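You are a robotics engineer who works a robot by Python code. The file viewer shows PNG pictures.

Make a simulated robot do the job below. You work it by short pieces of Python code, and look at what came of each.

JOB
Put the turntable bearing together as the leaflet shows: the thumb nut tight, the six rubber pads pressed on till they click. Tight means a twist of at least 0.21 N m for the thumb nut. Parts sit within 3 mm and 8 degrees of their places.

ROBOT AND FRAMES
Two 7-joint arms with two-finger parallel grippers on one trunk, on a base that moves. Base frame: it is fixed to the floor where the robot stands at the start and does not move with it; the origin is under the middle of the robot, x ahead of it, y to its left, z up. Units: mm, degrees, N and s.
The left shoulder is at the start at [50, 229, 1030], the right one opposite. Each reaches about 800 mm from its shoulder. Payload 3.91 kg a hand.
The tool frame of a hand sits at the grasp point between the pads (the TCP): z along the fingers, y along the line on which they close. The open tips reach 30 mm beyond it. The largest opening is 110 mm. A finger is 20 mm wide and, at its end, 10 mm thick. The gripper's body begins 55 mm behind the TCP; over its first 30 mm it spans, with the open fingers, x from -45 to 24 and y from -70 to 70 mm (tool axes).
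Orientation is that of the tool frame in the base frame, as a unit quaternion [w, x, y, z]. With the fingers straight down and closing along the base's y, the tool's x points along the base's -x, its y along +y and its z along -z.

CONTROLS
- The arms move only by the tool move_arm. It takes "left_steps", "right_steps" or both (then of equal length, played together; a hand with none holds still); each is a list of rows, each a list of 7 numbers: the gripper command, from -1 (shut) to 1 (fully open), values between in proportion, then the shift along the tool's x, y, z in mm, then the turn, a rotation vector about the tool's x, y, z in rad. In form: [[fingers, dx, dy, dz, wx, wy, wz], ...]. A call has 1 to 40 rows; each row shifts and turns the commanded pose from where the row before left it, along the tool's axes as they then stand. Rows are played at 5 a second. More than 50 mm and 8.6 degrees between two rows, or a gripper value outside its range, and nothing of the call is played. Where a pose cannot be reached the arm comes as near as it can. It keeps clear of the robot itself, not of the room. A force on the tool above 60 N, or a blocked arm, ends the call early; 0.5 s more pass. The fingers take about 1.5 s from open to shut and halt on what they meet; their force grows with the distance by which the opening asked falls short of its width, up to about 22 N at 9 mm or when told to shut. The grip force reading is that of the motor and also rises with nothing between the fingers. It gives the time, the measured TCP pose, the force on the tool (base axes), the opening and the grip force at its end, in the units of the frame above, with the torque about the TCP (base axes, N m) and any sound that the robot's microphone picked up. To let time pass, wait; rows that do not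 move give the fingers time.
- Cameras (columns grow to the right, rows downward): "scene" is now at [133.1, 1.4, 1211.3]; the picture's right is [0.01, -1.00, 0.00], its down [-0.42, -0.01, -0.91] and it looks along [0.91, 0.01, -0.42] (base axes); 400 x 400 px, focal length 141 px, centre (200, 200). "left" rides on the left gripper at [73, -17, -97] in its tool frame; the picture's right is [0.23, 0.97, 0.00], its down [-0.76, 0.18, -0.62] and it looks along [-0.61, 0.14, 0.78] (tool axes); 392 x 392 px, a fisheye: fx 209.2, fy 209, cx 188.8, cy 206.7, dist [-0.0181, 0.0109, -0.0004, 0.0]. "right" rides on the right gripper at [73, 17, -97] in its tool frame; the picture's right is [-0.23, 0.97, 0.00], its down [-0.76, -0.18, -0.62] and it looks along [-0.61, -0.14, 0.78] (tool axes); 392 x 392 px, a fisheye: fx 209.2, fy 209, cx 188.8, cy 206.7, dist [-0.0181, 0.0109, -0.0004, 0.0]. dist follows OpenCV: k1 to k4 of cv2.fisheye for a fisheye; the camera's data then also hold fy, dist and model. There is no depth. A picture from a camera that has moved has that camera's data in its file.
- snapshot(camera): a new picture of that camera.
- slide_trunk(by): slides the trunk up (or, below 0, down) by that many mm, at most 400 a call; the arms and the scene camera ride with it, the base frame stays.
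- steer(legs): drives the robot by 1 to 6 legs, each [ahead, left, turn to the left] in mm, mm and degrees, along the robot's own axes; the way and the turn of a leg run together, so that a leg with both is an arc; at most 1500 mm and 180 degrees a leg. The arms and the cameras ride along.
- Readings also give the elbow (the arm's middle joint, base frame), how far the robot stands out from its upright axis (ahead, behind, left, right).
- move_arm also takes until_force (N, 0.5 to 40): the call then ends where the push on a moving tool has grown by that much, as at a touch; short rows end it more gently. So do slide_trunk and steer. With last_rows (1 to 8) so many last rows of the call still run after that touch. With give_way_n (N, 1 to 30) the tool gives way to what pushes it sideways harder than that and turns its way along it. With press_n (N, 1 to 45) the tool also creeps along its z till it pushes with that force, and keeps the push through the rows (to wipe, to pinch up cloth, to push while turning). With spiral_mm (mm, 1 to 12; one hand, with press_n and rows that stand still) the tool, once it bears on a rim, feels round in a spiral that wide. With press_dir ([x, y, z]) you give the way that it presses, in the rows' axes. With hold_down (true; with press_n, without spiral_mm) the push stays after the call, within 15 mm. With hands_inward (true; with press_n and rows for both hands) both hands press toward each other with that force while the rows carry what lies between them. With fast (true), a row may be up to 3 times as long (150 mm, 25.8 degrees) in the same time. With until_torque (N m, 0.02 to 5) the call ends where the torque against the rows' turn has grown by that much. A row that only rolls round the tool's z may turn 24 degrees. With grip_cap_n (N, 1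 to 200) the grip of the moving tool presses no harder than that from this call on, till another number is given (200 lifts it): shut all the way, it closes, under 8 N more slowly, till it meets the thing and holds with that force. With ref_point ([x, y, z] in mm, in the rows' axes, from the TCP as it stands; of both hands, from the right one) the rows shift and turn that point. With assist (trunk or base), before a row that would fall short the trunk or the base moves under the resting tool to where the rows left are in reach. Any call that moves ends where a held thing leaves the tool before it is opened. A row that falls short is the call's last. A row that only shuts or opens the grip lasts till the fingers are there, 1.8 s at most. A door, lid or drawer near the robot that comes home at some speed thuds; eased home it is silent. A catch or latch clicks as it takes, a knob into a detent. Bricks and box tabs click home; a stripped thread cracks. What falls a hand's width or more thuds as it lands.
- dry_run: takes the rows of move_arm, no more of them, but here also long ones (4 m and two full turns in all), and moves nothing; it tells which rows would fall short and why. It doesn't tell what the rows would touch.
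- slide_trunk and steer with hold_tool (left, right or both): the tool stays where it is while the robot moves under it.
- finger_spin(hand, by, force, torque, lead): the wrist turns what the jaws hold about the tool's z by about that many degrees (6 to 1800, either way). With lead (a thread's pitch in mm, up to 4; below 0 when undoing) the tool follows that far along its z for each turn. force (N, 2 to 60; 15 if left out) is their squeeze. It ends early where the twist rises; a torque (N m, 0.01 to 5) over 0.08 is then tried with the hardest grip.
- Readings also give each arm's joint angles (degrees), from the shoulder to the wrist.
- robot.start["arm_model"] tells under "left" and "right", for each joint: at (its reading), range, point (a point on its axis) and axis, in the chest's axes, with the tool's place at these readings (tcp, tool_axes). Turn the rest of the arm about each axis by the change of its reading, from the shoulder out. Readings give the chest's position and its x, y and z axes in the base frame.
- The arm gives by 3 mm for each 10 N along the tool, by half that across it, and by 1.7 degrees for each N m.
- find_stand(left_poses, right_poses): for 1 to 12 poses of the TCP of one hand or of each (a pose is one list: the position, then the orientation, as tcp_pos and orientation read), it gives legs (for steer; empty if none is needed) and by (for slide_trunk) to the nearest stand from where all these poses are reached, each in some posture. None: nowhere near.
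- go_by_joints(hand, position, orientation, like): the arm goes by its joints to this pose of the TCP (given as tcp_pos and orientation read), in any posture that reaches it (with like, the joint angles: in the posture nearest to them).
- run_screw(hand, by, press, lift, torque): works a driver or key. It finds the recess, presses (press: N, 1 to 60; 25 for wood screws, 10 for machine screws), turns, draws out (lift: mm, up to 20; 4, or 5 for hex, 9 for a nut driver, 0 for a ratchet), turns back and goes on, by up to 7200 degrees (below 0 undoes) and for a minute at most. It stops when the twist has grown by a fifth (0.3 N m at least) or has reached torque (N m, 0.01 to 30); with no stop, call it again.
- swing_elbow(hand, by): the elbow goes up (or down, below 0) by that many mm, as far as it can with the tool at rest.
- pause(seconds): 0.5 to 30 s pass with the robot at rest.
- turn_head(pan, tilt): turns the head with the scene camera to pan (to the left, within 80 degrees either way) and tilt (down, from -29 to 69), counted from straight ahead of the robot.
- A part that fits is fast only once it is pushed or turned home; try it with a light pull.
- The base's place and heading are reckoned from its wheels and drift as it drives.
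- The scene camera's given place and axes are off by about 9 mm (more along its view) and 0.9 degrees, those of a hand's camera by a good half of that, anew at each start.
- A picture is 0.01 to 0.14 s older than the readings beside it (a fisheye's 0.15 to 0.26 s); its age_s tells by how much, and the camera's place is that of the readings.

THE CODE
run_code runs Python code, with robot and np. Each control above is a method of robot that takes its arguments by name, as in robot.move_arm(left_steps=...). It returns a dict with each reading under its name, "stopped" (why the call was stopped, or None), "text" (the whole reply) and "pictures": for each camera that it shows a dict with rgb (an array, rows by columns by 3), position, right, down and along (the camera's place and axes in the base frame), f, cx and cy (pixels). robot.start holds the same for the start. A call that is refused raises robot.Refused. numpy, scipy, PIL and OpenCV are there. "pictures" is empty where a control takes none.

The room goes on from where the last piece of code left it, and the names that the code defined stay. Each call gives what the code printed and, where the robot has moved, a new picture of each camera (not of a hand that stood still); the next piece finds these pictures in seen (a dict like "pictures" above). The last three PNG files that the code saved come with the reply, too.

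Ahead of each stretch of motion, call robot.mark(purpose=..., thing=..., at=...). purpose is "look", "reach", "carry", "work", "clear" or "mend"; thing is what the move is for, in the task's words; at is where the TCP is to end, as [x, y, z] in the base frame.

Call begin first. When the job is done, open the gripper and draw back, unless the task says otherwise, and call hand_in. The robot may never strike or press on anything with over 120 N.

Request:
begin()

```text
The code runs in /workdir/runs/start0.
time: 0.0
left_tcp_pos: [319.1, 146.2, 1185.3]
left_orientation: [-0.001, 0.0, 1.0, 0.0]
left_force: [0.5, -0.3, 0.1]
left_moment: [-0.01, 0.0, 0.01]
left_opening: 110.0
left_finger_force: 0.1
left_joint angles: [140.7, 35.3, -88.2, 93.6, 136.8, -115.2, 70.0]
left_elbow: [219.6, 393.4, 1231.7]
right_tcp_pos: [388.7, -151.1, 1093.0]
right_orientation: [0.0, 0.0, 1.0, 0.001]
right_force: [-1.2, 0.4, -0.1]
right_moment: [-0.01, -0.01, 0.0]
right_opening: 109.8
right_finger_force: 0.1
right_joint angles: [115.5, 36.7, -75.1, 98.3, -62.9, 115.2, -109.2]
right_elbow: [283.3, -399.1, 1145.2]
trunk travel left (down, up): [-250.0, 253.0]
robot x, y, heading: [-1.3, 1.0, 0.3]
stands out: [433.0, 295.0, 454.0, 466.0]
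chest position: [0.7, 0.8, 1029.7]
chest axes: [[1.0, 0.0, 0.0], [0.0, 1.0, 0.0], [0.0, 0.0, 1.0]]
head pan, tilt: [0.8, 24.6]
at 0 s; pictures: scene, right, left
```

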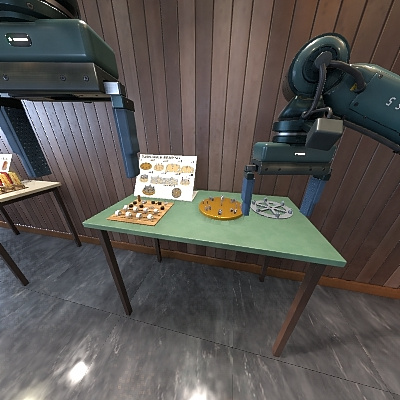

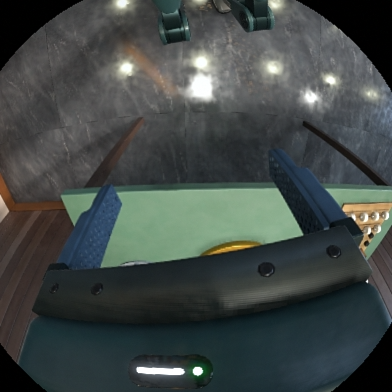

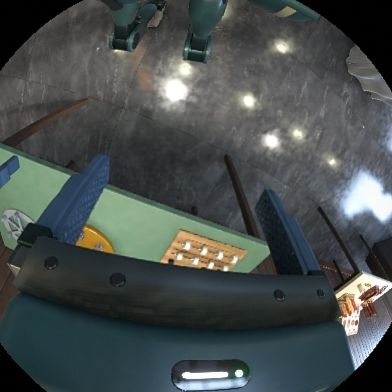

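```python
from PIL import Image
import cv2, json
s=robot.start
print({k:v for k,v in s.items() if k not in('pictures','text')})
for c,p in s['pictures'].items():
    print(c,{k:v for k,v in p.items() if k!='rgb'})
def zoom(p,box,sc,name):
    im=Image.fromarray(np.asarray(p['rgb']).astype('uint8')).crop(box)
    im=im.resize((int(im.width*sc),int(im.height*sc)),Image.BICUBIC); im.save(name)
zoom(s['pictures']['scene'],(70,140,360,280),4,'a.png')
zoom(s['pictures']['scene'],(125,145,205,205),12,'b.png')
```

```text
{'stopped': None, 'time': 0.0, 'left_tcp_pos': [319.1, 146.2, 1185.3], 'left_orientation': [-0.001, 0.0, 1.0, 0.0], 'left_force': [0.5, -0.3, 0.1], 'left_moment': [-0.01, 0.0, 0.01], 'left_opening': 110.0, 'left_finger_force': 0.1, 'left_joint angles': [140.7, 35.3, -88.2, 93.6, 136.8, -115.2, 70.0], 'left_elbow': [219.6, 393.4, 1231.7], 'right_tcp_pos': [388.7, -151.1, 1093.0], 'right_orientation': [0.0, 0.0, 1.0, 0.001], 'right_force': [-1.2, 0.4, -0.1], 'right_moment': [-0.01, -0.01, 0.0], 'right_opening': 109.8, 'right_finger_force': 0.1, 'right_joint angles': [115.5, 36.7, -75.1, 98.3, -62.9, 115.2, -109.2], 'right_elbow': [283.3, -399.1, 1145.2], 'trunk travel left (down, up)': [-250.0, 253.0], 'robot x, y, heading': [-1.3, 1.0, 0.3], 'stands out': [433.0, 295.0, 454.0, 466.0], 'chest position': [0.7, 0.8, 1029.7], 'chest axes': [[1.0, 0.0, 0.0], [0.0, 1.0, 0.0], [0.0, 0.0, 1.0]], 'head pan, tilt': [0.8, 24.6], 'arm_model': {'left': {'at': [140.72, 35.28, -88.25, 93.62, 136.83, -115.17, 70.03], 'range': [[-66.0, 170.0], [-23.0, 147.0], [-147.0, 147.0], [2.0, 144.0], [-164.0, 164.0], [-115.0, 115.0], [-172.0, 172.0]], 'point': [[50.0, 164.6, 0.0], [50.0, 229.0, 0.0], [98.1, 282.7, 58.8], [217.0, 391.7, 205.2], [257.4, 320.6, 259.3], [320.3, 147.0, 346.0],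 [320.3, 147.0, 291.0]], 'axis': [[0.0, -1.0, 0.0], [-0.7741, 0.0, 0.6331], [-0.5168, -0.5776, -0.6319], [0.7849, -0.025, -0.6191], [-0.3085, 0.8508, -0.4254], [-0.9401, -0.3409, 0.0], [-0.0001, 0.0001, 1.0]], 'slides': [False, False, False, False, False, False, False], 'tcp': [320.4, 147.0, 156.0], 'tool_axes': [[-1.0, 0.0007, -0.0001], [0.0007, 1.0, -0.0001], [0.0001, -0.0001, -1.0]]}, 'right': {'at': [115.54, 36.65, -75.05, 98.35, -62.9, 115.16, -109.24], 'range': [[-66.0, 170.0], [-23.0, 147.0], [-147.0, 147.0], [2.0, 144.0], [-164.0, 164.0], [-115.0, 115.0], [-172.0, 172.0]], 'point': [[50.0, -164.6, 0.0], [50.0, -229.0, 0.0], [117.3, -284.5, 32.2], [282.6, -398.6, 116.9], [326.9, -326.2, 166.0], [388.0, -152.1, 252.9], [388.0, -152.0, 197.9]], 'axis': [[0.0, -1.0, 0.0], [0.4312, 0.0, -0.9023], [0.7238, -0.597, 0.3459], [-0.5555, -0.2069, 0.8053], [0.2998, 0.8535, 0.4261], [-0.9435, 0.3314, -0.0001], [0.0004, 0.001, -1.0]], 'slides': [False, False, False, False, False, False, False], 'tcp': [388.1, -151.9, 62.9], 'tool_axes': [[-1.0, 0.002, -0.0004], [0.002, 1.0, 0.001], [0.0004, 0.001, -1.0]]}}}
scene {'position': array([ 133.1,    1.4, 1211.3]), 'right': array([ 0.0133, -0.9999,  0.    ]), 'down': array([-0.4159, -0.0056, -0.9094]), 'along': array([ 0.9093,  0.0121, -0.416 ]), 'f': 140.8, 'cx': 200.0, 'cy': 200.0, 'age_s': 0.032}
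right {'position': array([ 314.7, -136.1, 1191.2]), 'right': array([0.2307, 0.973 , 0.0015]), 'down': array([ 0.7607, -0.1814,  0.6232]), 'along': array([ 0.6067, -0.1426, -0.7821]), 'f': 209.2, 'cx': 188.8, 'cy': 206.7, 'fy': 209.0, 'dist': array([-0.0181,  0.0109, -0.0004,  0.    ]), 'model': 'fisheye', 'age_s': 0.216}
left {'position': array([ 248.5,  129. , 1282.5]), 'right': array([-0.2262,  0.9741,  0.0013]), 'down': array([0.7612, 0.1759, 0.6241]), 'along': array([ 0.6078,  0.1421, -0.7812]), 'f': 209.2, 'cx': 188.8, 'cy': 206.7, 'fy': 209.0, 'dist': array([-0.0181,  0.0109, -0.0004,  0.    ]), 'model': 'fisheye', 'age_s': 0.203}
at 0 s; pictures: a.png, b.png
```

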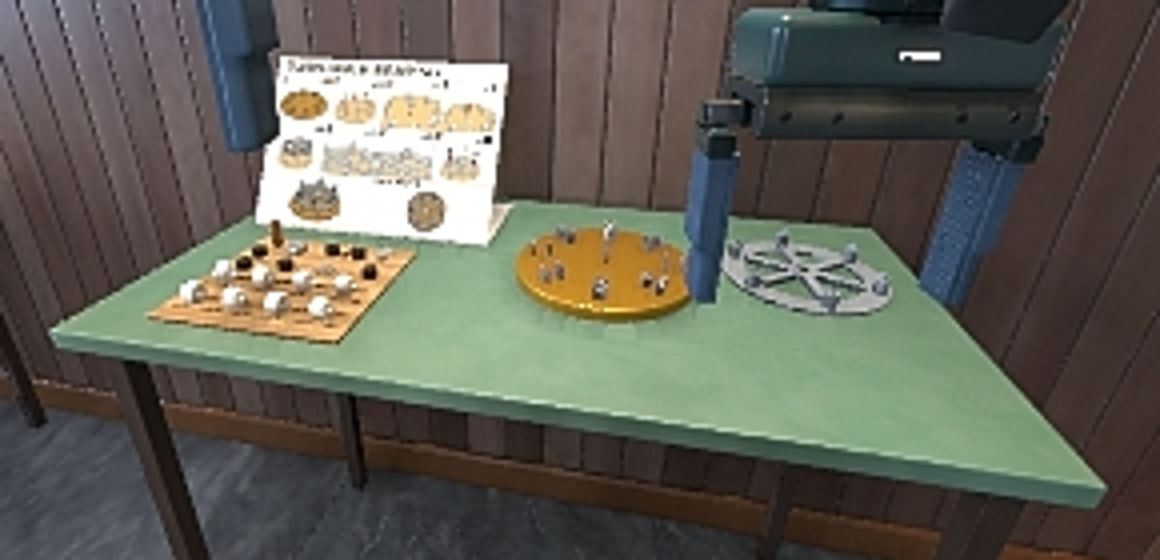

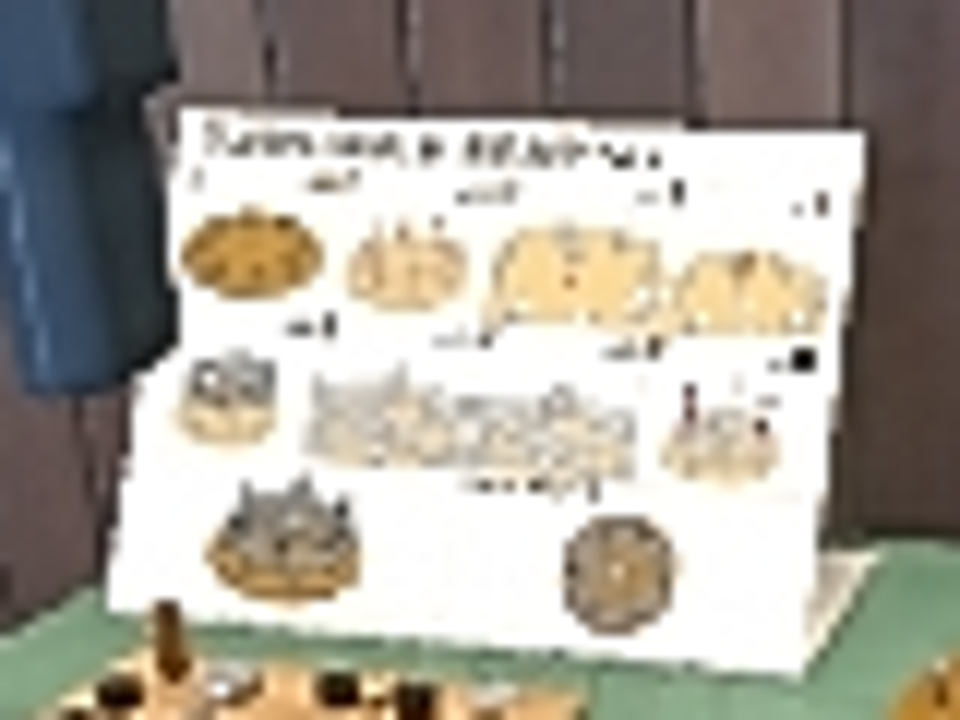

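```python
from scipy.spatial.transform import Rotation as Rot
from scipy.optimize import least_squares
np.set_printoptions(precision=2,suppress=True,linewidth=160)
def ray(p,u,v):
    x=(u-p['cx'])/p['f']; y=(v-p['cy'])/p.get('fy',p['f'])
    if p.get('model')=='fisheye':
        td=np.hypot(x,y); k=p['dist']; th=td
        for _ in range(20):
            f=th*(1+k[0]*th**2+k[1]*th**4+k[2]*th**6+k[3]*th**8)-td
            df=1+3*k[0]*th**2+5*k[1]*th**4+7*k[2]*th**6+9*k[3]*th**8
            th-=f/df
        d=np.array([np.sin(th)*x/max(td,1e-9),np.sin(th)*y/max(td,1e-9),np.cos(th)])
    else:
        d=np.array([x,y,1.]);d/=np.linalg.norm(d)
    return d[0]*np.array(p['right'])+d[1]*np.array(p['down'])+d[2]*np.array(p['along'])
def proj(p,P):
    P=np.asarray(P,float); d=P-np.array(p['position'])
    x=d@np.array(p['right']);y=d@np.array(p['down']);z=d@np.array(p['along'])
    if p.get('model')=='fisheye':
        r=np.hypot(x,y);th=np.arctan2(r,z);k=p['dist']
        td=th*(1+k[0]*th**2+k[1]*th**4+k[2]*th**6+k[3]*th**8)
        s=td/np.maximum(r,1e-9)
        return np.stack([p['cx']+p['f']*x*s,p['cy']+p['fy']*y*s],-1)
    return np.stack([p['cx']+p['f']*x/z,p['cy']+p['f']*y/z],-1)
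def onz(p,u,v,z):
    d=ray(p,u,v);o=np.array(p['position']);return o+d*(z-o[2])/d[2]
def tri(obs):
    A=np.zeros((3,3));b=np.zeros(3)
    for p,u,v in obs:
        d=ray(p,u,v);M=np.eye(3)-np.outer(d,d);A+=M;b+=M@np.array(p['position'])
    X=np.linalg.solve(A,b)
    return X,[np.round(proj(p,X)-[u,v],1) for p,u,v in obs]
P0=s['pictures']
print(tri([(P0['scene'],83,223),(P0['left'],267,241)]))
print(tri([(P0['scene'],346.5,261.5),(P0['right'],61,194)]))
# leg feet
print(onz(P0['scene'],128,315,0),onz(P0['scene'],276,356,0),onz(P0['scene'],262,281,0),onz(P0['scene'],160,262,0))
zoom(P0['left'],(0,130,392,330),3,'a.png')
zoom(P0['right'],(0,130,392,330),3,'b.png')
```

```text
(array([588.35, 441.27, 914.51]), [array([ 4.5, -2.7]), array([ 4.4, -3.8])])
(array([ 492.08, -501.95,  817.29]), [array([1.2, 0.1]), array([ 1.1, -0. ])])
[721.42 543.76   0.  ] [ 520.83 -452.82    0.  ] [1004.85 -555.03    0.  ] [1204.85  437.14    0.  ]
at 0 s; pictures: a.png, b.png
```

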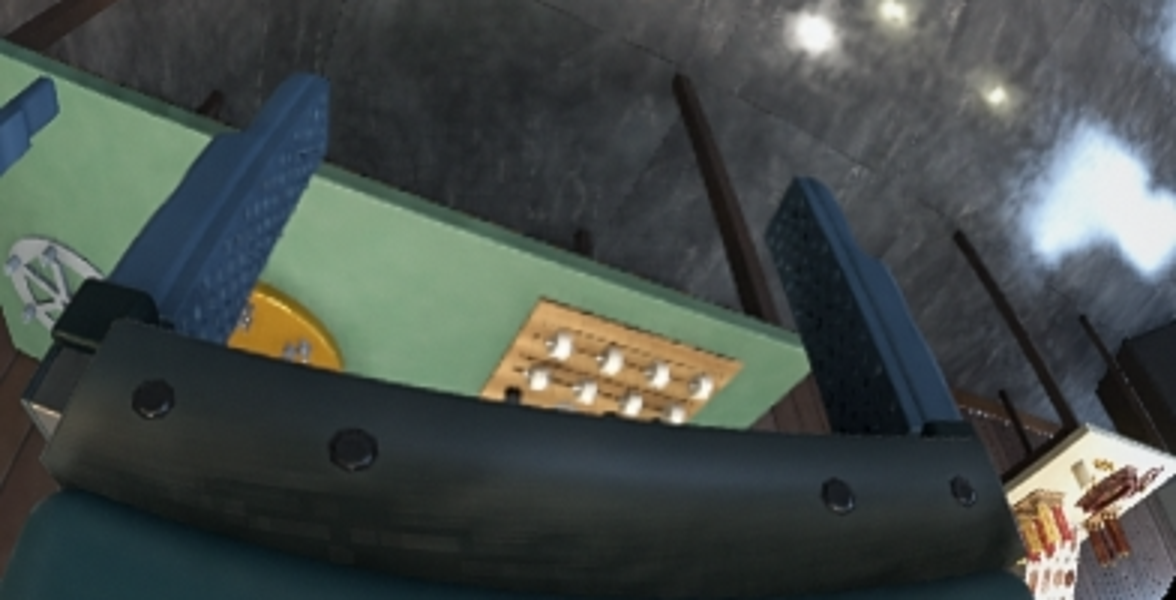

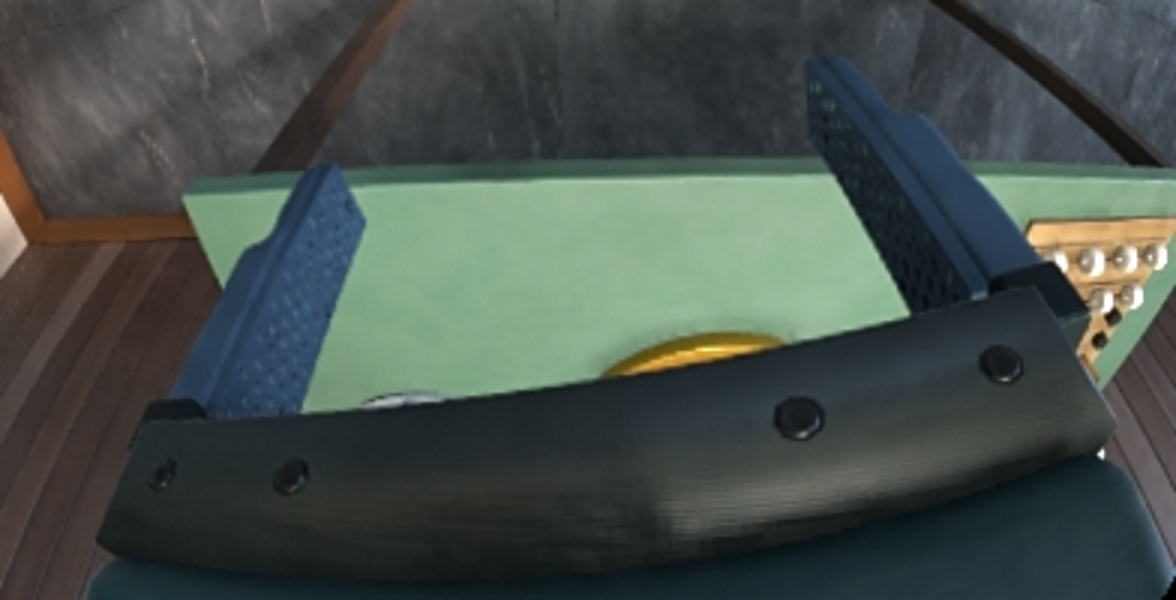

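```python
print(tri([(P0['scene'],82.5,223),(P0['left'],269.5,248)]))
print(tri([(P0['scene'],107,218.7),(P0['left'],247,250)]))
print(tri([(P0['scene'],154.5,225),(P0['left'],180.5,229.5),(P0['right'],343.5,204)]))
for z in (800,817,830):
  print(z)
  for n,(u,v) in dict(nl=(82.5,223),nr=(346.5,261.5),fr=(288,197),bd1=(107,218.7),bd2=(154.5,225),bd3=(174,202.5),leafL=(133.7,196),leafR=(191.7,201),disc=(221.5,209),wheel=(271.5,209)).items():
    print(' ',n,onz(P0['scene'],u,v,z))
```

```text
(array([643.18, 493.73, 881.8 ]), [array([ 4.9, -3.3]), array([ 4.7, -4.5])])
(array([693.71, 433.29, 864.37]), [array([ 2.4, -1.6]), array([ 2.8, -2.3])])
(array([684.38, 212.64, 831.59]), [array([ 2.1, -0.6]), array([ 2.4, -1.3]), array([1. , 0.4])])
800
  nl [737.98 617.47 800.  ]
  nr [ 508.12 -519.91  800.  ]
  fr [1093.86 -633.99  800.  ]
  bd1 [780.78 516.16 800.  ]
  bd2 [725.09 239.45 800.  ]
  bd3 [989.17 188.56 800.  ]
  leafL [1097.51  510.66  800.  ]
  leafR [1014.74   70.53  800.  ]
  disc [ 900.6  -120.86  800.  ]
  wheel [ 904.7  -428.89  800.  ]
817
  nl [712.98 592.   817.  ]
  nr [ 492.62 -498.36  817.  ]
  fr [1054.15 -607.73  817.  ]
  bd1 [754.01 494.88 817.  ]
  bd2 [700.62 229.61 817.  ]
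  bd3 [953.79 180.82 817.  ]
  leafL [1057.65  489.61  817.  ]
  leafR [978.3   67.67 817.  ]
  disc [ 868.88 -115.81  817.  ]
  wheel [ 872.81 -411.1   817.  ]
830
  nl [693.86 572.53 830.  ]
  nr [ 480.76 -481.89  830.  ]
  fr [1023.78 -587.65  830.  ]
  bd1 [733.54 478.61 830.  ]
  bd2 [681.91 222.09 830.  ]
  bd3 [926.73 174.9  830.  ]
  leafL [1027.17  473.52  830.  ]
  leafR [950.44  65.49 830.  ]
  disc [ 844.62 -111.95  830.  ]
  wheel [ 848.42 -397.5   830.  ]
at 0 s; pictures: none, as the robot has not moved
```

```python
print(onz(P0['right'],172,42,0),onz(P0['right'],257,30,0),onz(P0['left'],122,50,0),onz(P0['left'],196,61,0))
print(tri([(P0['right'],174,42),(P0['left'],123,50)]),tri([(P0['right'],258,30),(P0['left'],196,61)]))
zoom(P0['left'],(70,0,330,100),4,'a.png')
zoom(P0['right'],(70,0,330,100),4,'b.png')
q=[0,0,1,0]
try:
    r=robot.find_stand(left_poses=[[760,440,850]+q,[930,220,850]+q,[950,-114,870]+q,[860,-210,870]+q,[860,-114,950]+q],right_poses=[[870,-408,850]+q,[860,-114,950]+q])
    print(r)
except Exception as e: print(e)
```

```text
[ 152.41 -185.42    0.  ] [155.62 275.26   0.  ] [ 203.51 -275.96    0.  ] [204.24 162.37   0.  ]
(array([ 209.71, -160.72,  360.53]), [array([1.2, 1.3]), array([-0.4, -1.4])]) (array([211.87, 150.41, 378.99]), [array([0.8, 1.3]), array([-0.2, -1.3])])
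{'stopped': None, 'text': 'legs: [[450.0, 0.0, 0.0], [0.0, 0.0, -15.0]]\nby: 0.0', 'legs': [[450.0, 0.0, 0.0], [0.0, 0.0, -15.0]], 'by': 0.0, 'pictures': {}}
at 0 s; pictures: scene, a.png, b.png
```

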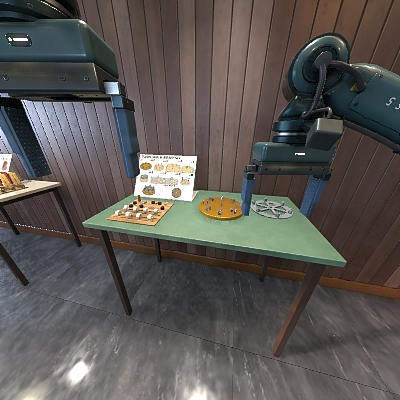

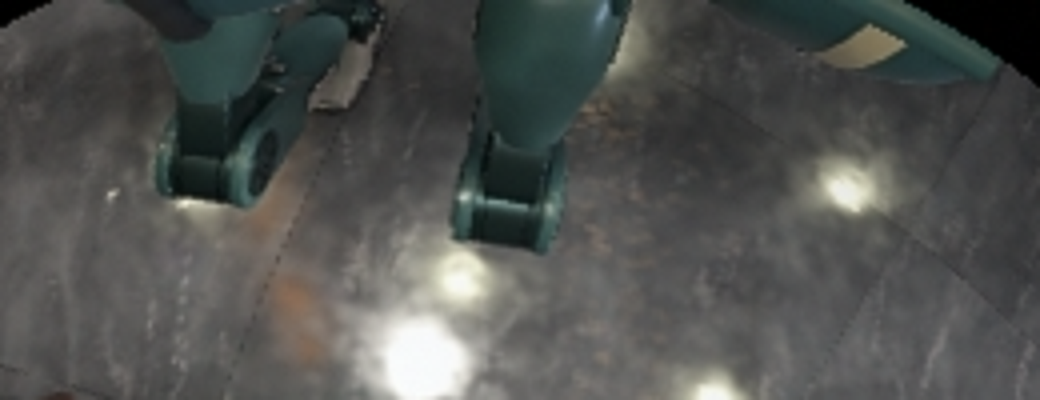

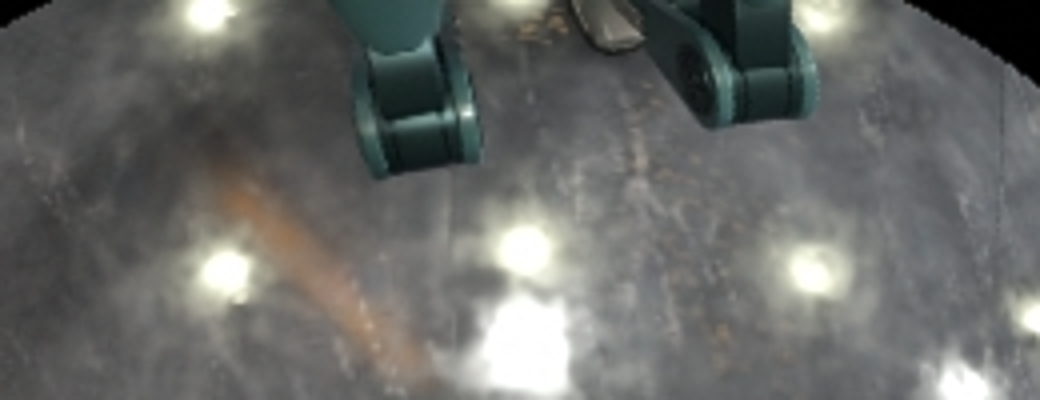

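```python
robot.mark(purpose="reach",thing="the table with the turntable bearing parts",at=[720,100,1185])
r=robot.steer(legs=[[372,56,-11.7]])
print(r['text'])
r=robot.turn_head(pan=8,tilt=42)
print(r['text'])
```

```text
time: 2.5
left_tcp_pos: [727.5, 101.3, 1186.5]
left_orientation: [0.001, 0.103, 0.995, 0.0]
left_force: [0.0, -0.2, 1.3]
left_moment: [0.01, -0.01, 0.0]
left_opening: 110.0
left_finger_force: 0.1
left_joint angles: [140.7, 35.3, -88.2, 93.6, 136.8, -115.2, 70.0]
left_elbow: [676.2, 361.7, 1235.4]
right_tcp_pos: [734.1, -205.0, 1092.8]
right_orientation: [0.0, 0.103, 0.995, 0.0]
right_force: [-0.6, -0.3, -1.5]
right_moment: [-0.02, -0.02, 0.0]
right_opening: 109.8
right_finger_force: 0.1
right_joint angles: [115.5, 36.6, -75.1, 98.3, -62.9, 115.2, -109.2]
right_elbow: [582.5, -427.2, 1148.6]
trunk travel left (down, up): [-250.0, 253.0]
robot x, y, heading: [385.6, 21.2, -11.5]
stands out: [433.0, 295.0, 453.0, 466.0]
chest position: [385.6, 21.5, 1030.0]
chest axes: [[0.9796, -0.2012, 0.0004], [0.2012, 0.9796, 0.0002], [-0.0004, -0.0001, 1.0]]
head pan, tilt: [0.8, 24.6]
time: 3.7
left_tcp_pos: [729.5, 100.7, 1186.0]
left_orientation: [0.001, 0.102, 0.995, 0.0]
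left_force: [0.6, -0.1, 1.1]
left_moment: [-0.01, -0.01, 0.0]
left_opening: 110.0
left_finger_force: 0.0
left_joint angles: [140.7, 35.3, -88.2, 93.6, 136.8, -115.2, 70.0]
left_elbow: [676.2, 361.7, 1235.4]
right_tcp_pos: [735.4, -205.8, 1092.4]
right_orientation: [0.0, 0.103, 0.995, 0.0]
right_force: [0.5, -0.3, -0.2]
right_moment: [0.05, 0.01, 0.04]
right_opening: 109.8
right_finger_force: 0.0
right_joint angles: [115.5, 36.7, -75.1, 98.3, -62.9, 115.2, -109.2]
right_elbow: [584.5, -426.5, 1146.9]
trunk travel left (down, up): [-250.0, 253.0]
robot x, y, heading: [384.8, 21.2, -11.7]
stands out: [433.0, 295.0, 454.0, 466.0]
chest position: [386.5, 20.8, 1030.3]
chest axes: [[0.9795, -0.2012, 0.0], [0.2012, 0.9795, 0.0], [0.0, 0.0, 1.0]]
head pan, tilt: [7.9, 42.0]
at 4 s; pictures: scene, right, left
```

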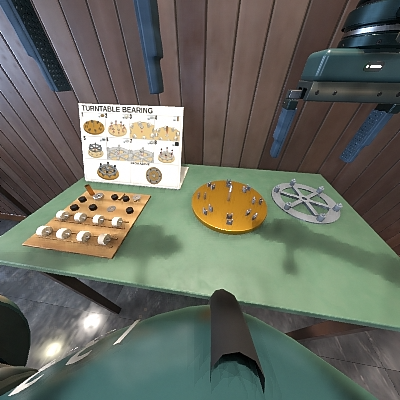

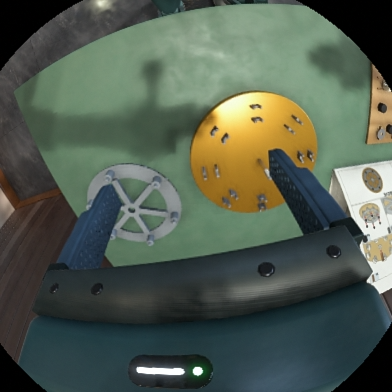

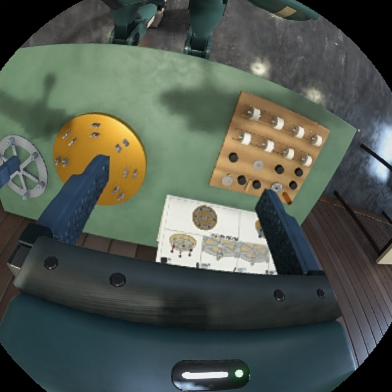

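```python
def shot(cam,n=6):
    ps=[robot.snapshot(camera=cam)['pictures'][cam] for _ in range(n)]
    p=dict(ps[-1]); p['rgb']=np.mean([np.asarray(q['rgb'],float) for q in ps],0)
    return p
def zoom(p,box,sc,name,rot=False):
    a=np.asarray(p['rgb'],np.float32)[box[1]:box[3],box[0]:box[2]]
    a=cv2.resize(a,None,fx=sc,fy=sc,interpolation=cv2.INTER_LANCZOS4)
    if rot: a=a[::-1,::-1]
    Image.fromarray(np.clip(a,0,255).astype('uint8')).save(name)
P1={c:shot(c) for c in('scene','left','right')}
zoom(P1['scene'],(70,95,195,195),9,'a.png')
zoom(P1['scene'],(15,170,165,270),8,'b.png')
zoom(P1['scene'],(180,165,350,245),7,'c.png')
```

```text
at 4 s; pictures: a.png, b.png, c.png
```

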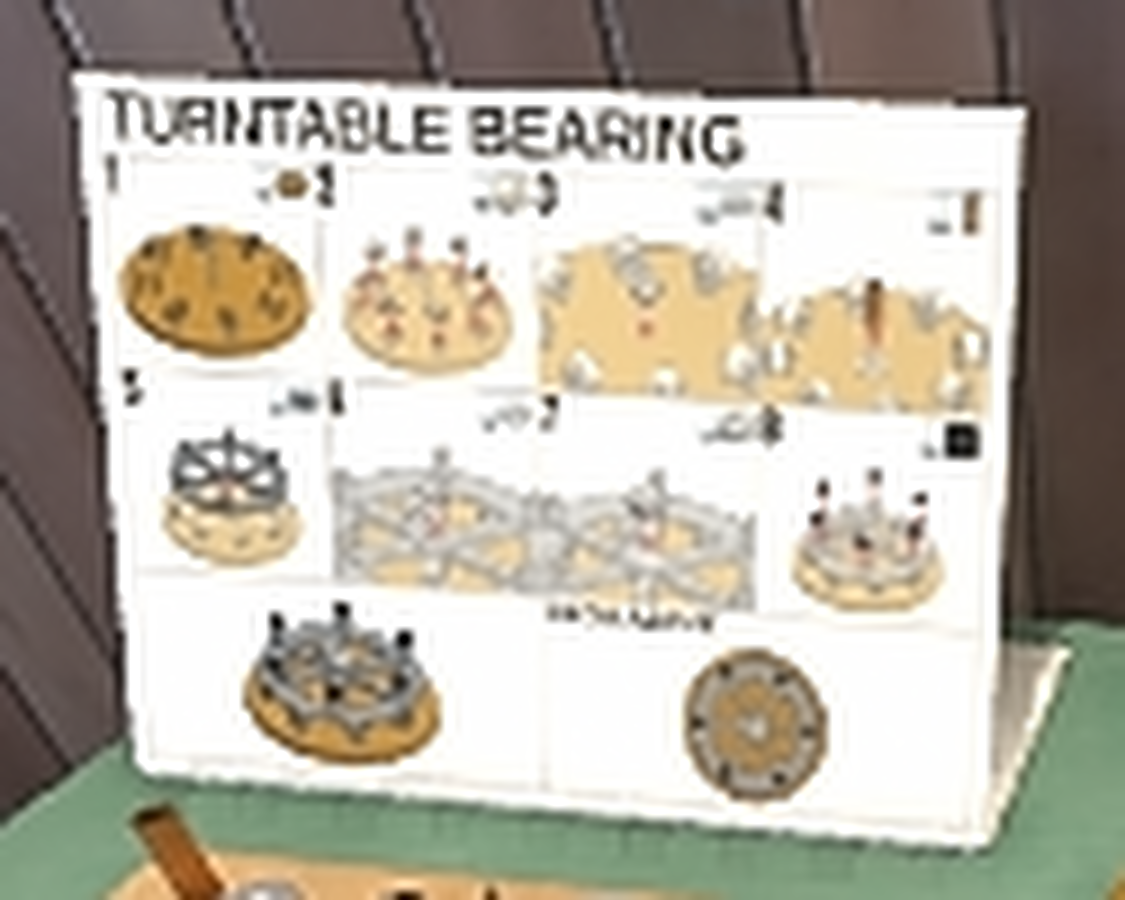

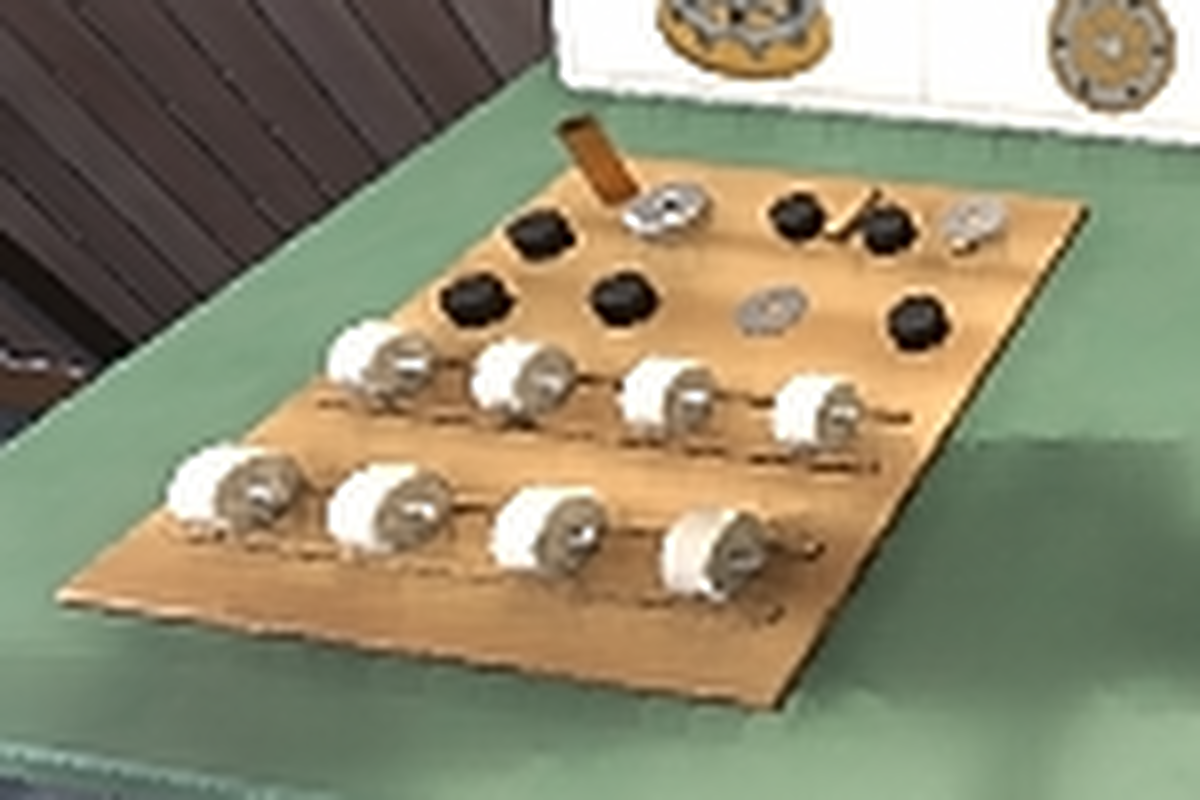

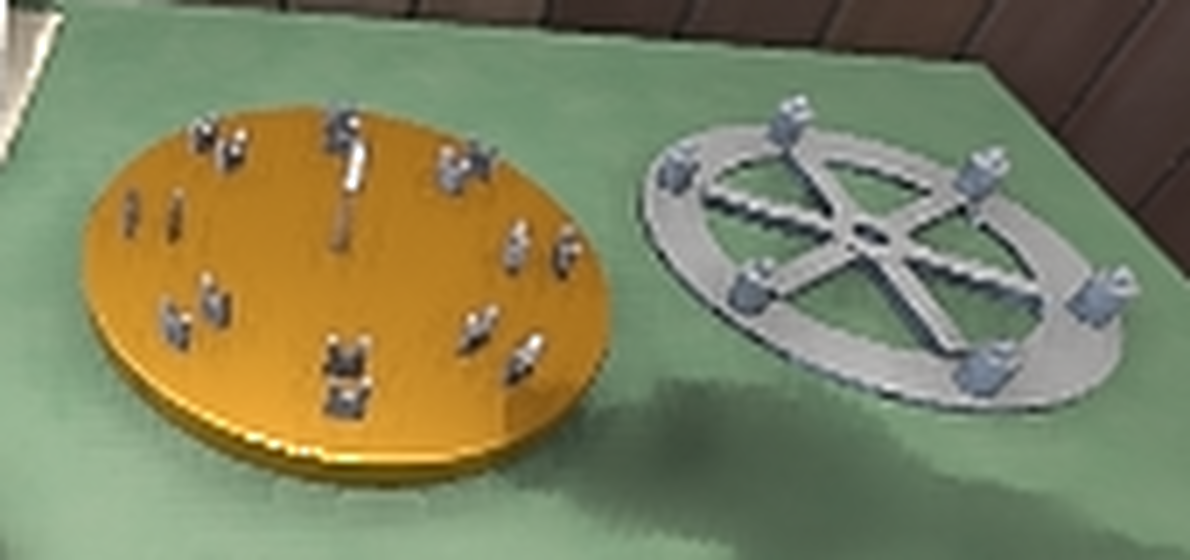

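```python
zoom(P1['left'],(195,80,345,215),8,'a.png',True)
zoom(P1['left'],(150,185,285,280),9,'b.png',True)
zoom(P1['right'],(75,80,330,255),5,'c.png',True)
for c in P1: print(c,{k:v for k,v in P1[c].items() if k!='rgb'})
```

```text
scene {'position': array([ 507.6,    9.5, 1181.2]), 'right': array([-0.06, -1.  ,  0.  ]), 'down': array([-0.67,  0.04, -0.74]), 'along': array([ 0.74, -0.05, -0.67]), 'f': 140.8, 'cx': 200.0, 'cy': 200.0, 'age_s': 0.037}
left {'position': array([ 655.3,   97.7, 1284.6]), 'right': array([-0.03,  1.  , -0.  ]), 'down': array([0.78, 0.02, 0.62]), 'along': array([ 0.62,  0.02, -0.78]), 'f': 209.2, 'cx': 188.8, 'cy': 206.7, 'fy': 209.0, 'dist': array([-0.02,  0.01, -0.  ,  0.  ]), 'model': 'fisheye', 'age_s': 0.208}
right {'position': array([ 666.8, -175.8, 1189.4]), 'right': array([0.42, 0.91, 0.  ]), 'down': array([ 0.71, -0.33,  0.62]), 'along': array([ 0.57, -0.26, -0.78]), 'f': 209.2, 'cx': 188.8, 'cy': 206.7, 'fy': 209.0, 'dist': array([-0.02,  0.01, -0.  ,  0.  ]), 'model': 'fisheye', 'age_s': 0.221}
at 4 s; pictures: a.png, b.png, c.png
```

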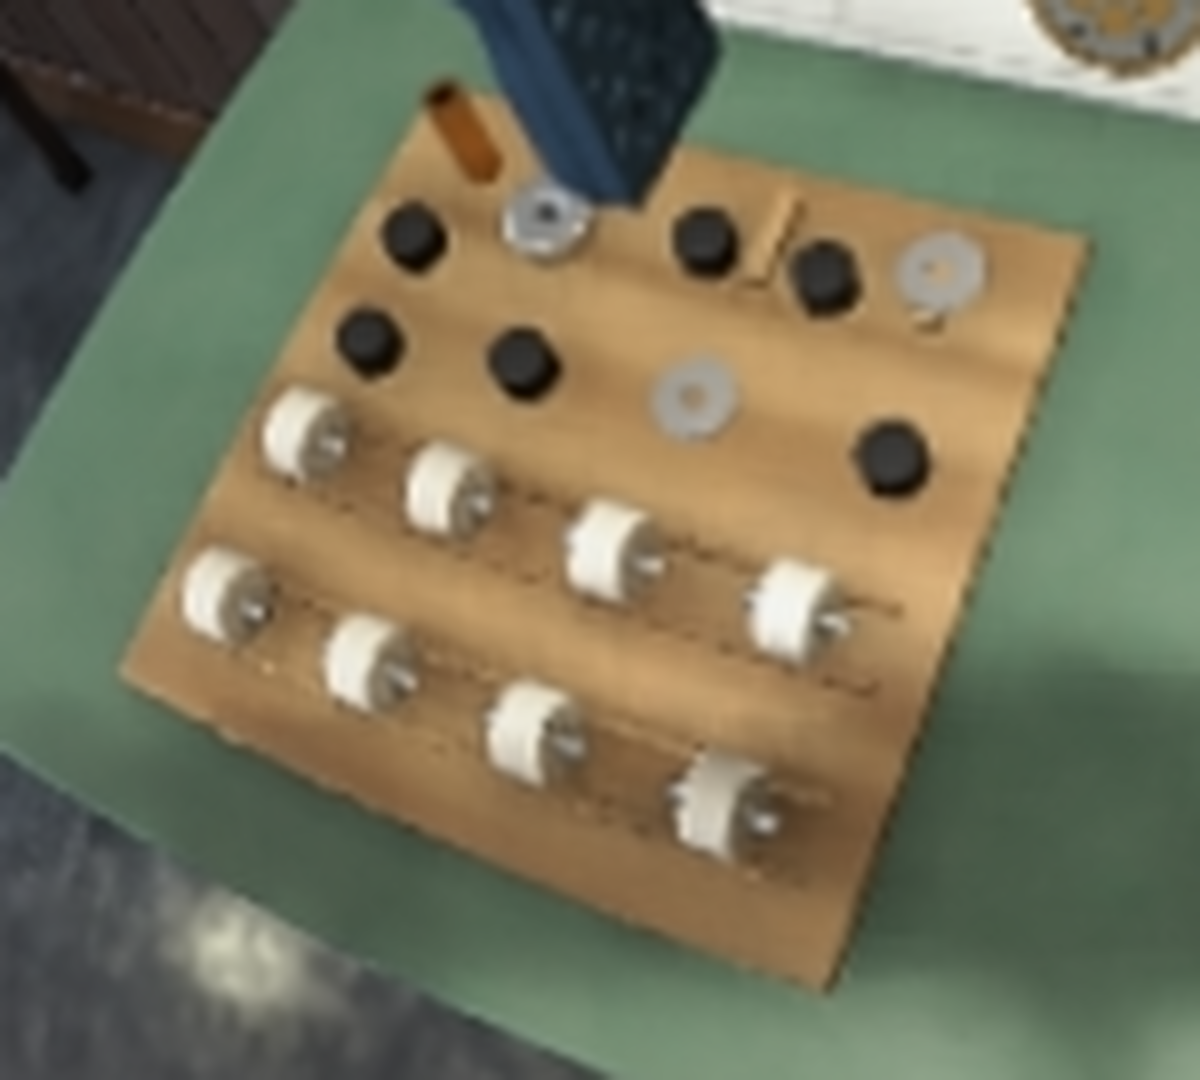

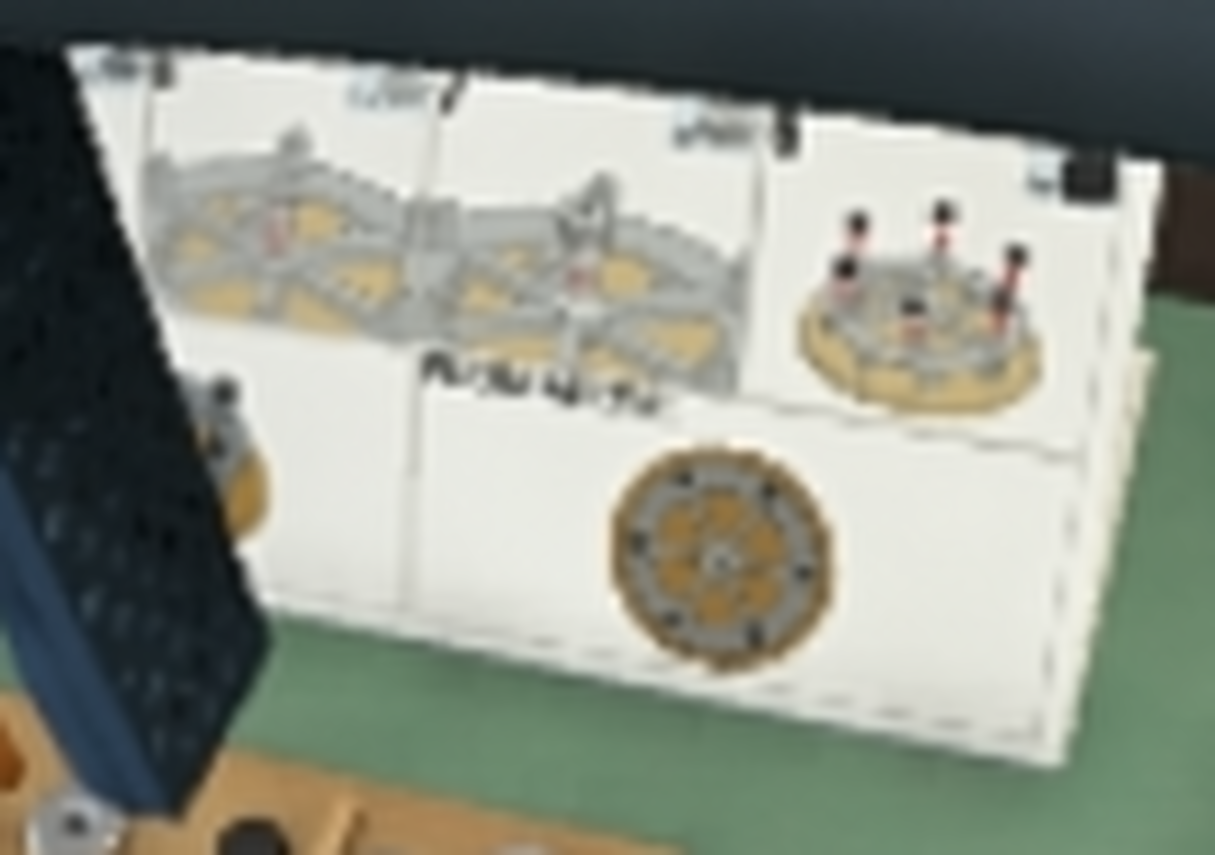

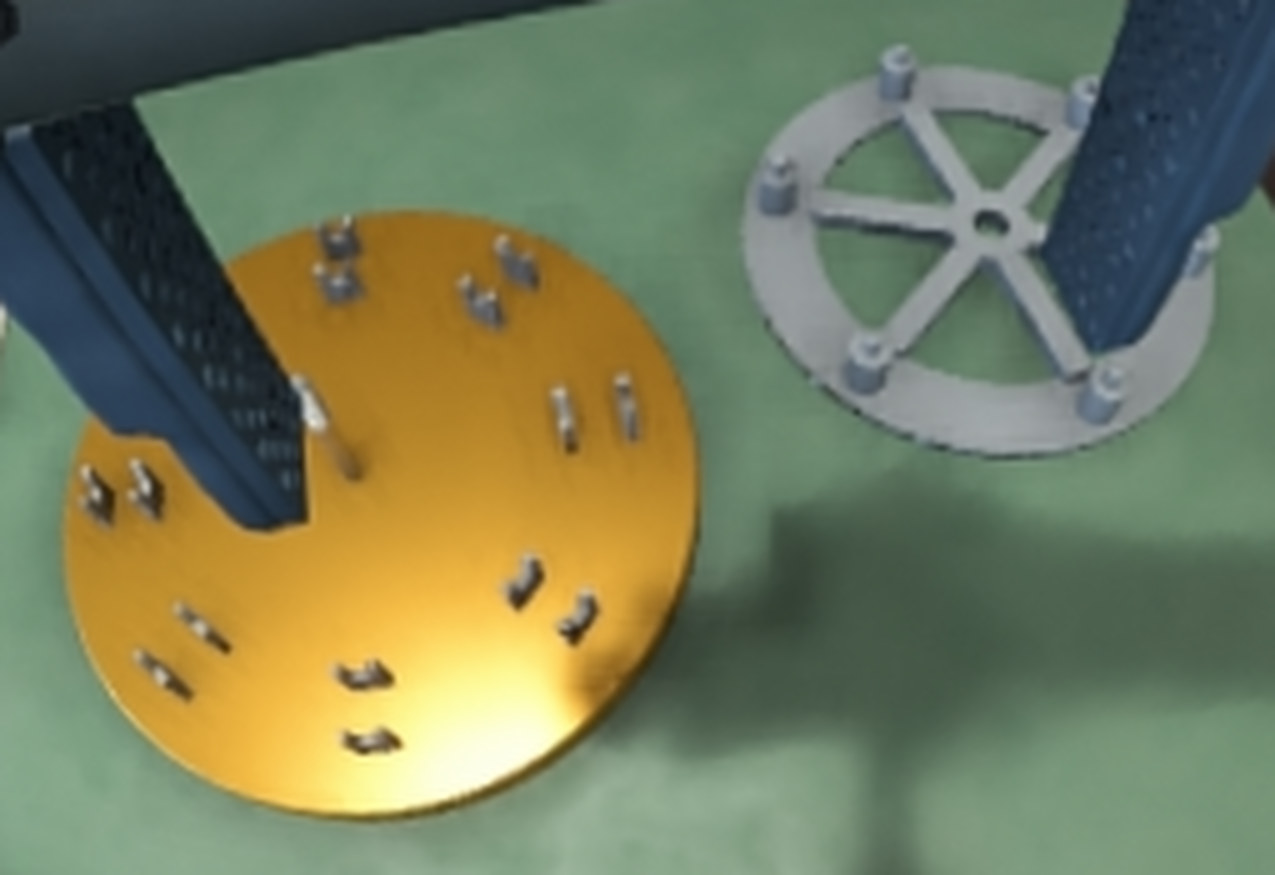

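```python
def un(box,sc,x,y,rot=False):
    w=(box[2]-box[0]);h=(box[3]-box[1])
    u=(x+.5)/sc-.5;v=(y+.5)/sc-.5
    if rot: u=w-1-u;v=h-1-v
    return box[0]+u,box[1]+v
S=P1['scene'];L=P1['left'];Rr=P1['right']
sa=lambda x,y:(S,*un((70,95,195,195),9,x,y))
sb=lambda x,y:(S,*un((15,170,165,270),8,x,y))
sc_=lambda x,y:(S,*un((180,165,350,245),7,x,y))
la=lambda x,y:(L,*un((195,80,345,215),8,x,y,True))
lb=lambda x,y:(L,*un((150,185,285,280),9,x,y,True))
rc=lambda x,y:(Rr,*un((75,80,330,255),5,x,y,True))
print('bdNR',tri([sb(778,708),la(828,990)]))
print('bdNL',tri([sb(57,598),la(120,672)]))
print('bdFR',tri([sb(1085,203),la(1090,240)]))
print('leafBR',tri([sa(990,845),lb(1062,765)]))
print('leaf topview',tri([sa(756,724),lb(722,558)]))
print('hub',tri([sc_(868,233),rc(990,222)]))
print('post base',tri([sc_(340,243),rc(352,470)]))
print('post top',tri([sc_(357,143),rc(300,380)]))
print('roller NR',tri([sb(712,555),la(722,805)]))
print('roller NL',tri([sb(232,488),la(226,595)]))
print('sleeve top',tri([sb(578,122),la(441,93)]))
```

```text
bdNR (array([694.4 , 215.68, 831.53]), [array([ 3.6, -2. ]), array([ 3.3, -2. ])])
bdNL (array([748.05, 467.56, 836.02]), [array([ 6.5, -2.1]), array([ 3.5, -1.9])])
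bdFR (array([928.04, 161.32, 844.68]), [array([ 2.3, -1.2]), array([ 3.4, -1.8])])
leafBR (array([964.3 ,  55.09, 841.98]), [array([ 1.7, -1.1]), array([ 2.8, -1.5])])
leaf topview (array([1002.3 ,  153.95,  884.88]), [array([ 2. , -1.1]), array([ 3.1, -1.7])])
hub (array([ 888.64, -420.29,  823.2 ]), [array([1.3, 0.4]), array([1.9, 0.4])])
post base (array([ 879.13, -119.9 ,  839.38]), [array([0.9, 0.9]), array([2. , 1.2])])
post top (array([ 883.22, -120.33,  900.14]), [array([0.8, 0.9]), array([2. , 1.4])])
roller NR (array([739.3 , 245.66, 851.97]), [array([ 3.8, -1.8]), array([ 3.5, -2. ])])
roller NL (array([776.17, 419.25, 854.73]), [array([ 5.6, -1.8]), array([ 3.7, -2. ])])
sleeve top (array([947.62, 376.94, 885.72]), [array([ 3.4, -0.9]), array([ 3.4, -1.6])])
at 4 s; pictures: none, as the robot has not moved
```

```python
b0=lambda x,y:(P0['scene'],*un((125,145,205,205),12,x,y))
for n,o in dict(TL=[b0(178,108),sa(76,73)],TR=[b0(865,132),sa(1027,108)],BL=[b0(108,610),sa(138,775)],BR=[b0(803,675),sa(990,845)]).items(): print(n,tri(o))
def q2R(q): return Rot.from_quat([q[1],q[2],q[3],q[0]])
def R2q(R):
    q=R.as_quat(); return [float(q[3]),float(q[0]),float(q[1]),float(q[2])]
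RD=q2R([0,0,1,0])
def down(yaw,pitch=0,roll=0):
    # yaw about base z; pitch>0 swings the fingers forward
    return Rot.from_euler('z',yaw,degrees=True)*Rot.from_euler('y',-pitch,degrees=True)*Rot.from_euler('x',roll,degrees=True)*RD
last=dict(r)
def meas(h,rr=None):
    rr=rr or last
    return np.array(rr[h+'_tcp_pos'],float),q2R(rr[h+'_orientation'])
cmd={h:meas(h) for h in('left','right')}
grip={'left':1.0,'right':1.0}
def rows_of(p0,R0,poses,gs):
    rows=[];p,R=p0,R0
    for (p1,R1),g in zip(poses,gs):
        d=R.inv().apply(p1-p);w=(R.inv()*R1).as_rotvec()
        rows.append([float(g),*map(float,d),*map(float,w)]);p,R=p1,R1
    return rows
def line(p0,R0,p1,R1,step=45,ang=8,n=None):
    w=(R0.inv()*R1).as_rotvec()
    if n is None: n=int(max(1,np.ceil(np.linalg.norm(p1-p0)/step),np.ceil(np.degrees(np.linalg.norm(w))/ang)))
    return [(p0+(p1-p0)*t,R0*Rot.from_rotvec(w*t)) for t in np.arange(1,n+1)/n]
pl,Rl=cmd['left']
for tgt,R1 in (([850,262,1040],down(-11.6,45)),([860,262,1020],down(-11.6,50)),([830,270,1050],down(-11.6,40))):
    ps=line(pl,Rl,np.array(tgt,float),R1)
    print(robot.dry_run(left_steps=rows_of(pl,Rl,ps,[1]*len(ps)))['text'])
    print('cam',np.array(tgt)+R1.apply([73,-17,-97]),R1.apply([-.61,.14,.78]))
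```

```text
TL (array([1280.33,  491.87, 1084.93]), [array([-0.1, -0.2]), array([0.3, 0.4])])
TR (array([1246.08,   37.85, 1073.1 ]), [array([0.5, 0.1]), array([-0.9, -0.1])])
BL (array([1086.51,  506.07,  810.49]), [array([-0.2, -0.1]), array([0.3, 0.1])])
BR (array([1009.85,   69.74,  803.29]), [array([0.3, 0.1]), array([-0.5, -0.1])])
every row is in reach
cam [ 728.83  269.52 1056.97] [ 0.99 -0.06 -0.12]
every row is in reach
cam [ 737.83  269.72 1026.43] [ 1.   -0.06 -0.03]
every row is in reach
cam [ 710.73  277.13 1077.38] [ 0.98 -0.06 -0.21]
at 4 s; pictures: scene
```

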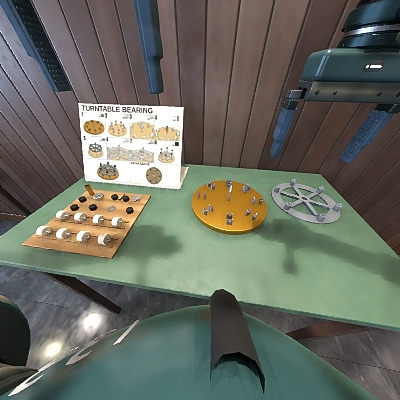

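```python
print(tri([sa(960,440),lb(1088,178)]))
print(tri([sa(660,480),lb(600,185)]))
print(tri([sa(875,478),lb(943,213)]))
zoom(P1['right'],(320,150,392,300),7,'a.png',True)
```

```text
(array([1040.15,   56.62,  992.61]), [array([ 1.7, -1.2]), array([ 2.9, -1.7])])
(array([1065.56,  188.12,  968.83]), [array([ 2., -1.]), array([ 3.1, -1.6])])
(array([1044.61,   93.61,  976.09]), [array([ 1.8, -1.2]), array([ 3.1, -1.7])])
at 4 s; pictures: a.png
```

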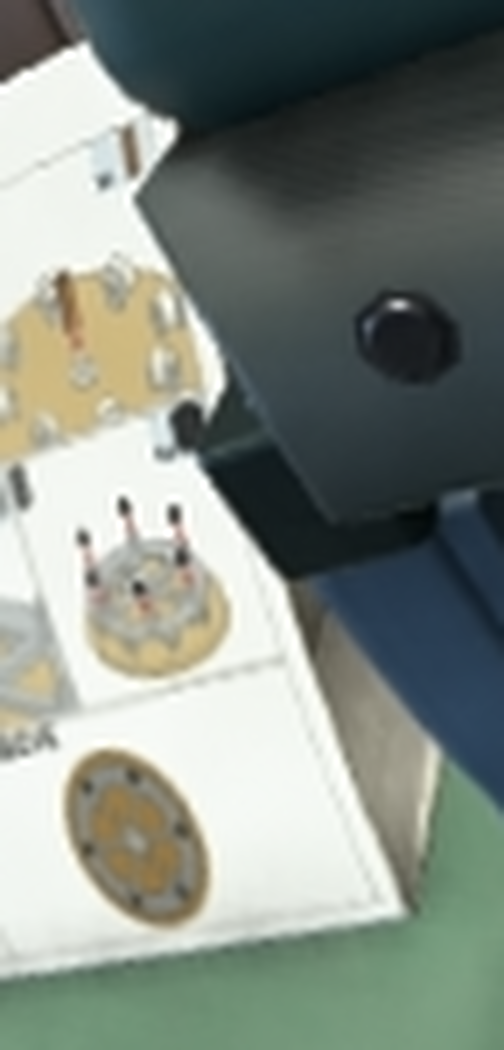

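```python
KEYS=('tcp_pos','orientation','force','moment','opening','finger_force')
def upd(r,show=True,hands=('left','right')):
    global last
    last=r
    if show:
        print('t',r['time'],'stopped:',r['stopped'])
        for h in hands: print(' ',h,*[f"{k}={r.get(h+'_'+k)}" for k in KEYS],'q=',r.get(h+'_joint angles'))
        known=('time','left_','right_','trunk travel','robot x','stands out','chest','head pan')
        for ln in r['text'].split('\n'):
            if not ln.startswith(known): print('  >',ln)
    return r
def spline_path(p0,R0,wps,vmax=46,amax=8.0,ease=True,blend=0.35):
    # wps: list of (p,R). dense polyline, corners rounded, then timed with soft start and end
    P=[np.array(p0,float)]+[np.array(w[0],float) for w in wps];Rs=[R0]+[w[1] for w in wps]
    K=len(wps);seg=[]
    for i in range(K):
        w=(Rs[i].inv()*Rs[i+1]).as_rotvec()
        seg.append((P[i+1]-P[i],w,max(np.linalg.norm(P[i+1]-P[i])/vmax,np.degrees(np.linalg.norm(w))/amax,1e-6)))
    T=np.cumsum([0]+[s_[2] for s_ in seg]);tot=T[-1]
    def at(t):
        i=int(np.clip(np.searchsorted(T,t,side='right')-1,0,K-1));f=(t-T[i])/seg[i][2]
        return P[i]+seg[i][0]*f,Rs[i]*Rot.from_rotvec(seg[i][1]*f)
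    def at_s(t):
        p,R=at(t)
        for i in range(1,K):
            hw=min(blend*min(seg[i-1][2],seg[i][2]),1.5)
            if abs(t-T[i])<hw:
                u=(t-T[i]+hw)/(2*hw);a=at(T[i]-hw)[0];b=at(T[i]+hw)[0]
                p=(1-u)**2*a+2*u*(1-u)*P[i]+u*u*b
        return p,R
    if ease and tot>0.6:
        n=int(np.ceil(tot+1.0));v=np.ones(n);v[0]=.55;v[-1]=.4
        if n<2: v=np.ones(n)
        while v.sum()<tot: v=np.insert(v,1,1.0)
    else:
        v=np.ones(int(max(1,np.ceil(tot))))
    ts=np.cumsum(v)/v.sum()*tot
    return [at_s(t) for t in ts[:-1]]+[(P[-1],Rs[-1])]
def g_of(mm): return float(np.clip(mm/55.0-1,-1,1))
def go(h,wps,g=None,vmax=46,amax=8.0,dry=False,frm=None,show=True,ease=True,gfrom=0.0,**kw):
    p0,R0=frm or cmd[h]
    ps=spline_path(p0,R0,wps,vmax,amax,ease)
    g1=grip[h] if g is None else g
    gs=[g1 if (i+1)/len(ps)>gfrom else grip[h] for i in range(len(ps))]
    rows=rows_of(p0,R0,ps,gs)
    if dry:
        print(len(rows),robot.dry_run(**{h+'_steps':rows})['text']);return
    r=robot.move_arm(**{h+'_steps':rows},**kw)
    upd(r,show,(h,));grip[h]=g1
    cmd[h]=(np.array(wps[-1][0],float),wps[-1][1])
    pm,Rm=meas(h)
    if show: print('  err',pm-cmd[h][0],np.degrees((Rm*cmd[h][1].inv()).as_rotvec()))
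    if r['stopped']: cmd[h]=(pm,Rm)
    return r
LOG={}
def keep(name,cam,n=6):
    p=shot(cam,n)
    if cam!='scene': p['tcp']=meas(cam);p['opening']=last[cam+'_opening']
    LOG[name]=p;return p
LOG['L1']=L;L['tcp']=meas('left');LOG['R1']=Rr;Rr['tcp']=meas('right');LOG['S1']=S
tg=np.array([1005,272,1050.])
go('left',[(tg,down(-11.6,48))],dry=True)
robot.mark(purpose="look",thing="the leaflet",at=list(tg))
go('left',[(tg,down(-11.6,48))])
p=keep('L2','left');zoom(p,(0,0,392,300),3.5,'a.png',True)
```

```text
9 every row is in reach
t 6.0 stopped: None
  left tcp_pos=[1006.2, 274.1, 1050.3] orientation=[0.403, 0.092, 0.91, -0.042] force=[0.3, 0.2, 0.8] moment=[0.01, -0.01, 0.03] opening=110.0 finger_force=0.0 q= [124.9, 68.7, -106.1, 100.9, 79.3, -63.5, 35.5]
  > left joints allow a turn about the tool's z of: [210.0, -130.0]
  err [1.2 2.1 0.3] [-0.09  0.24 -0.  ]
at 6 s; pictures: scene, left, a.png
```

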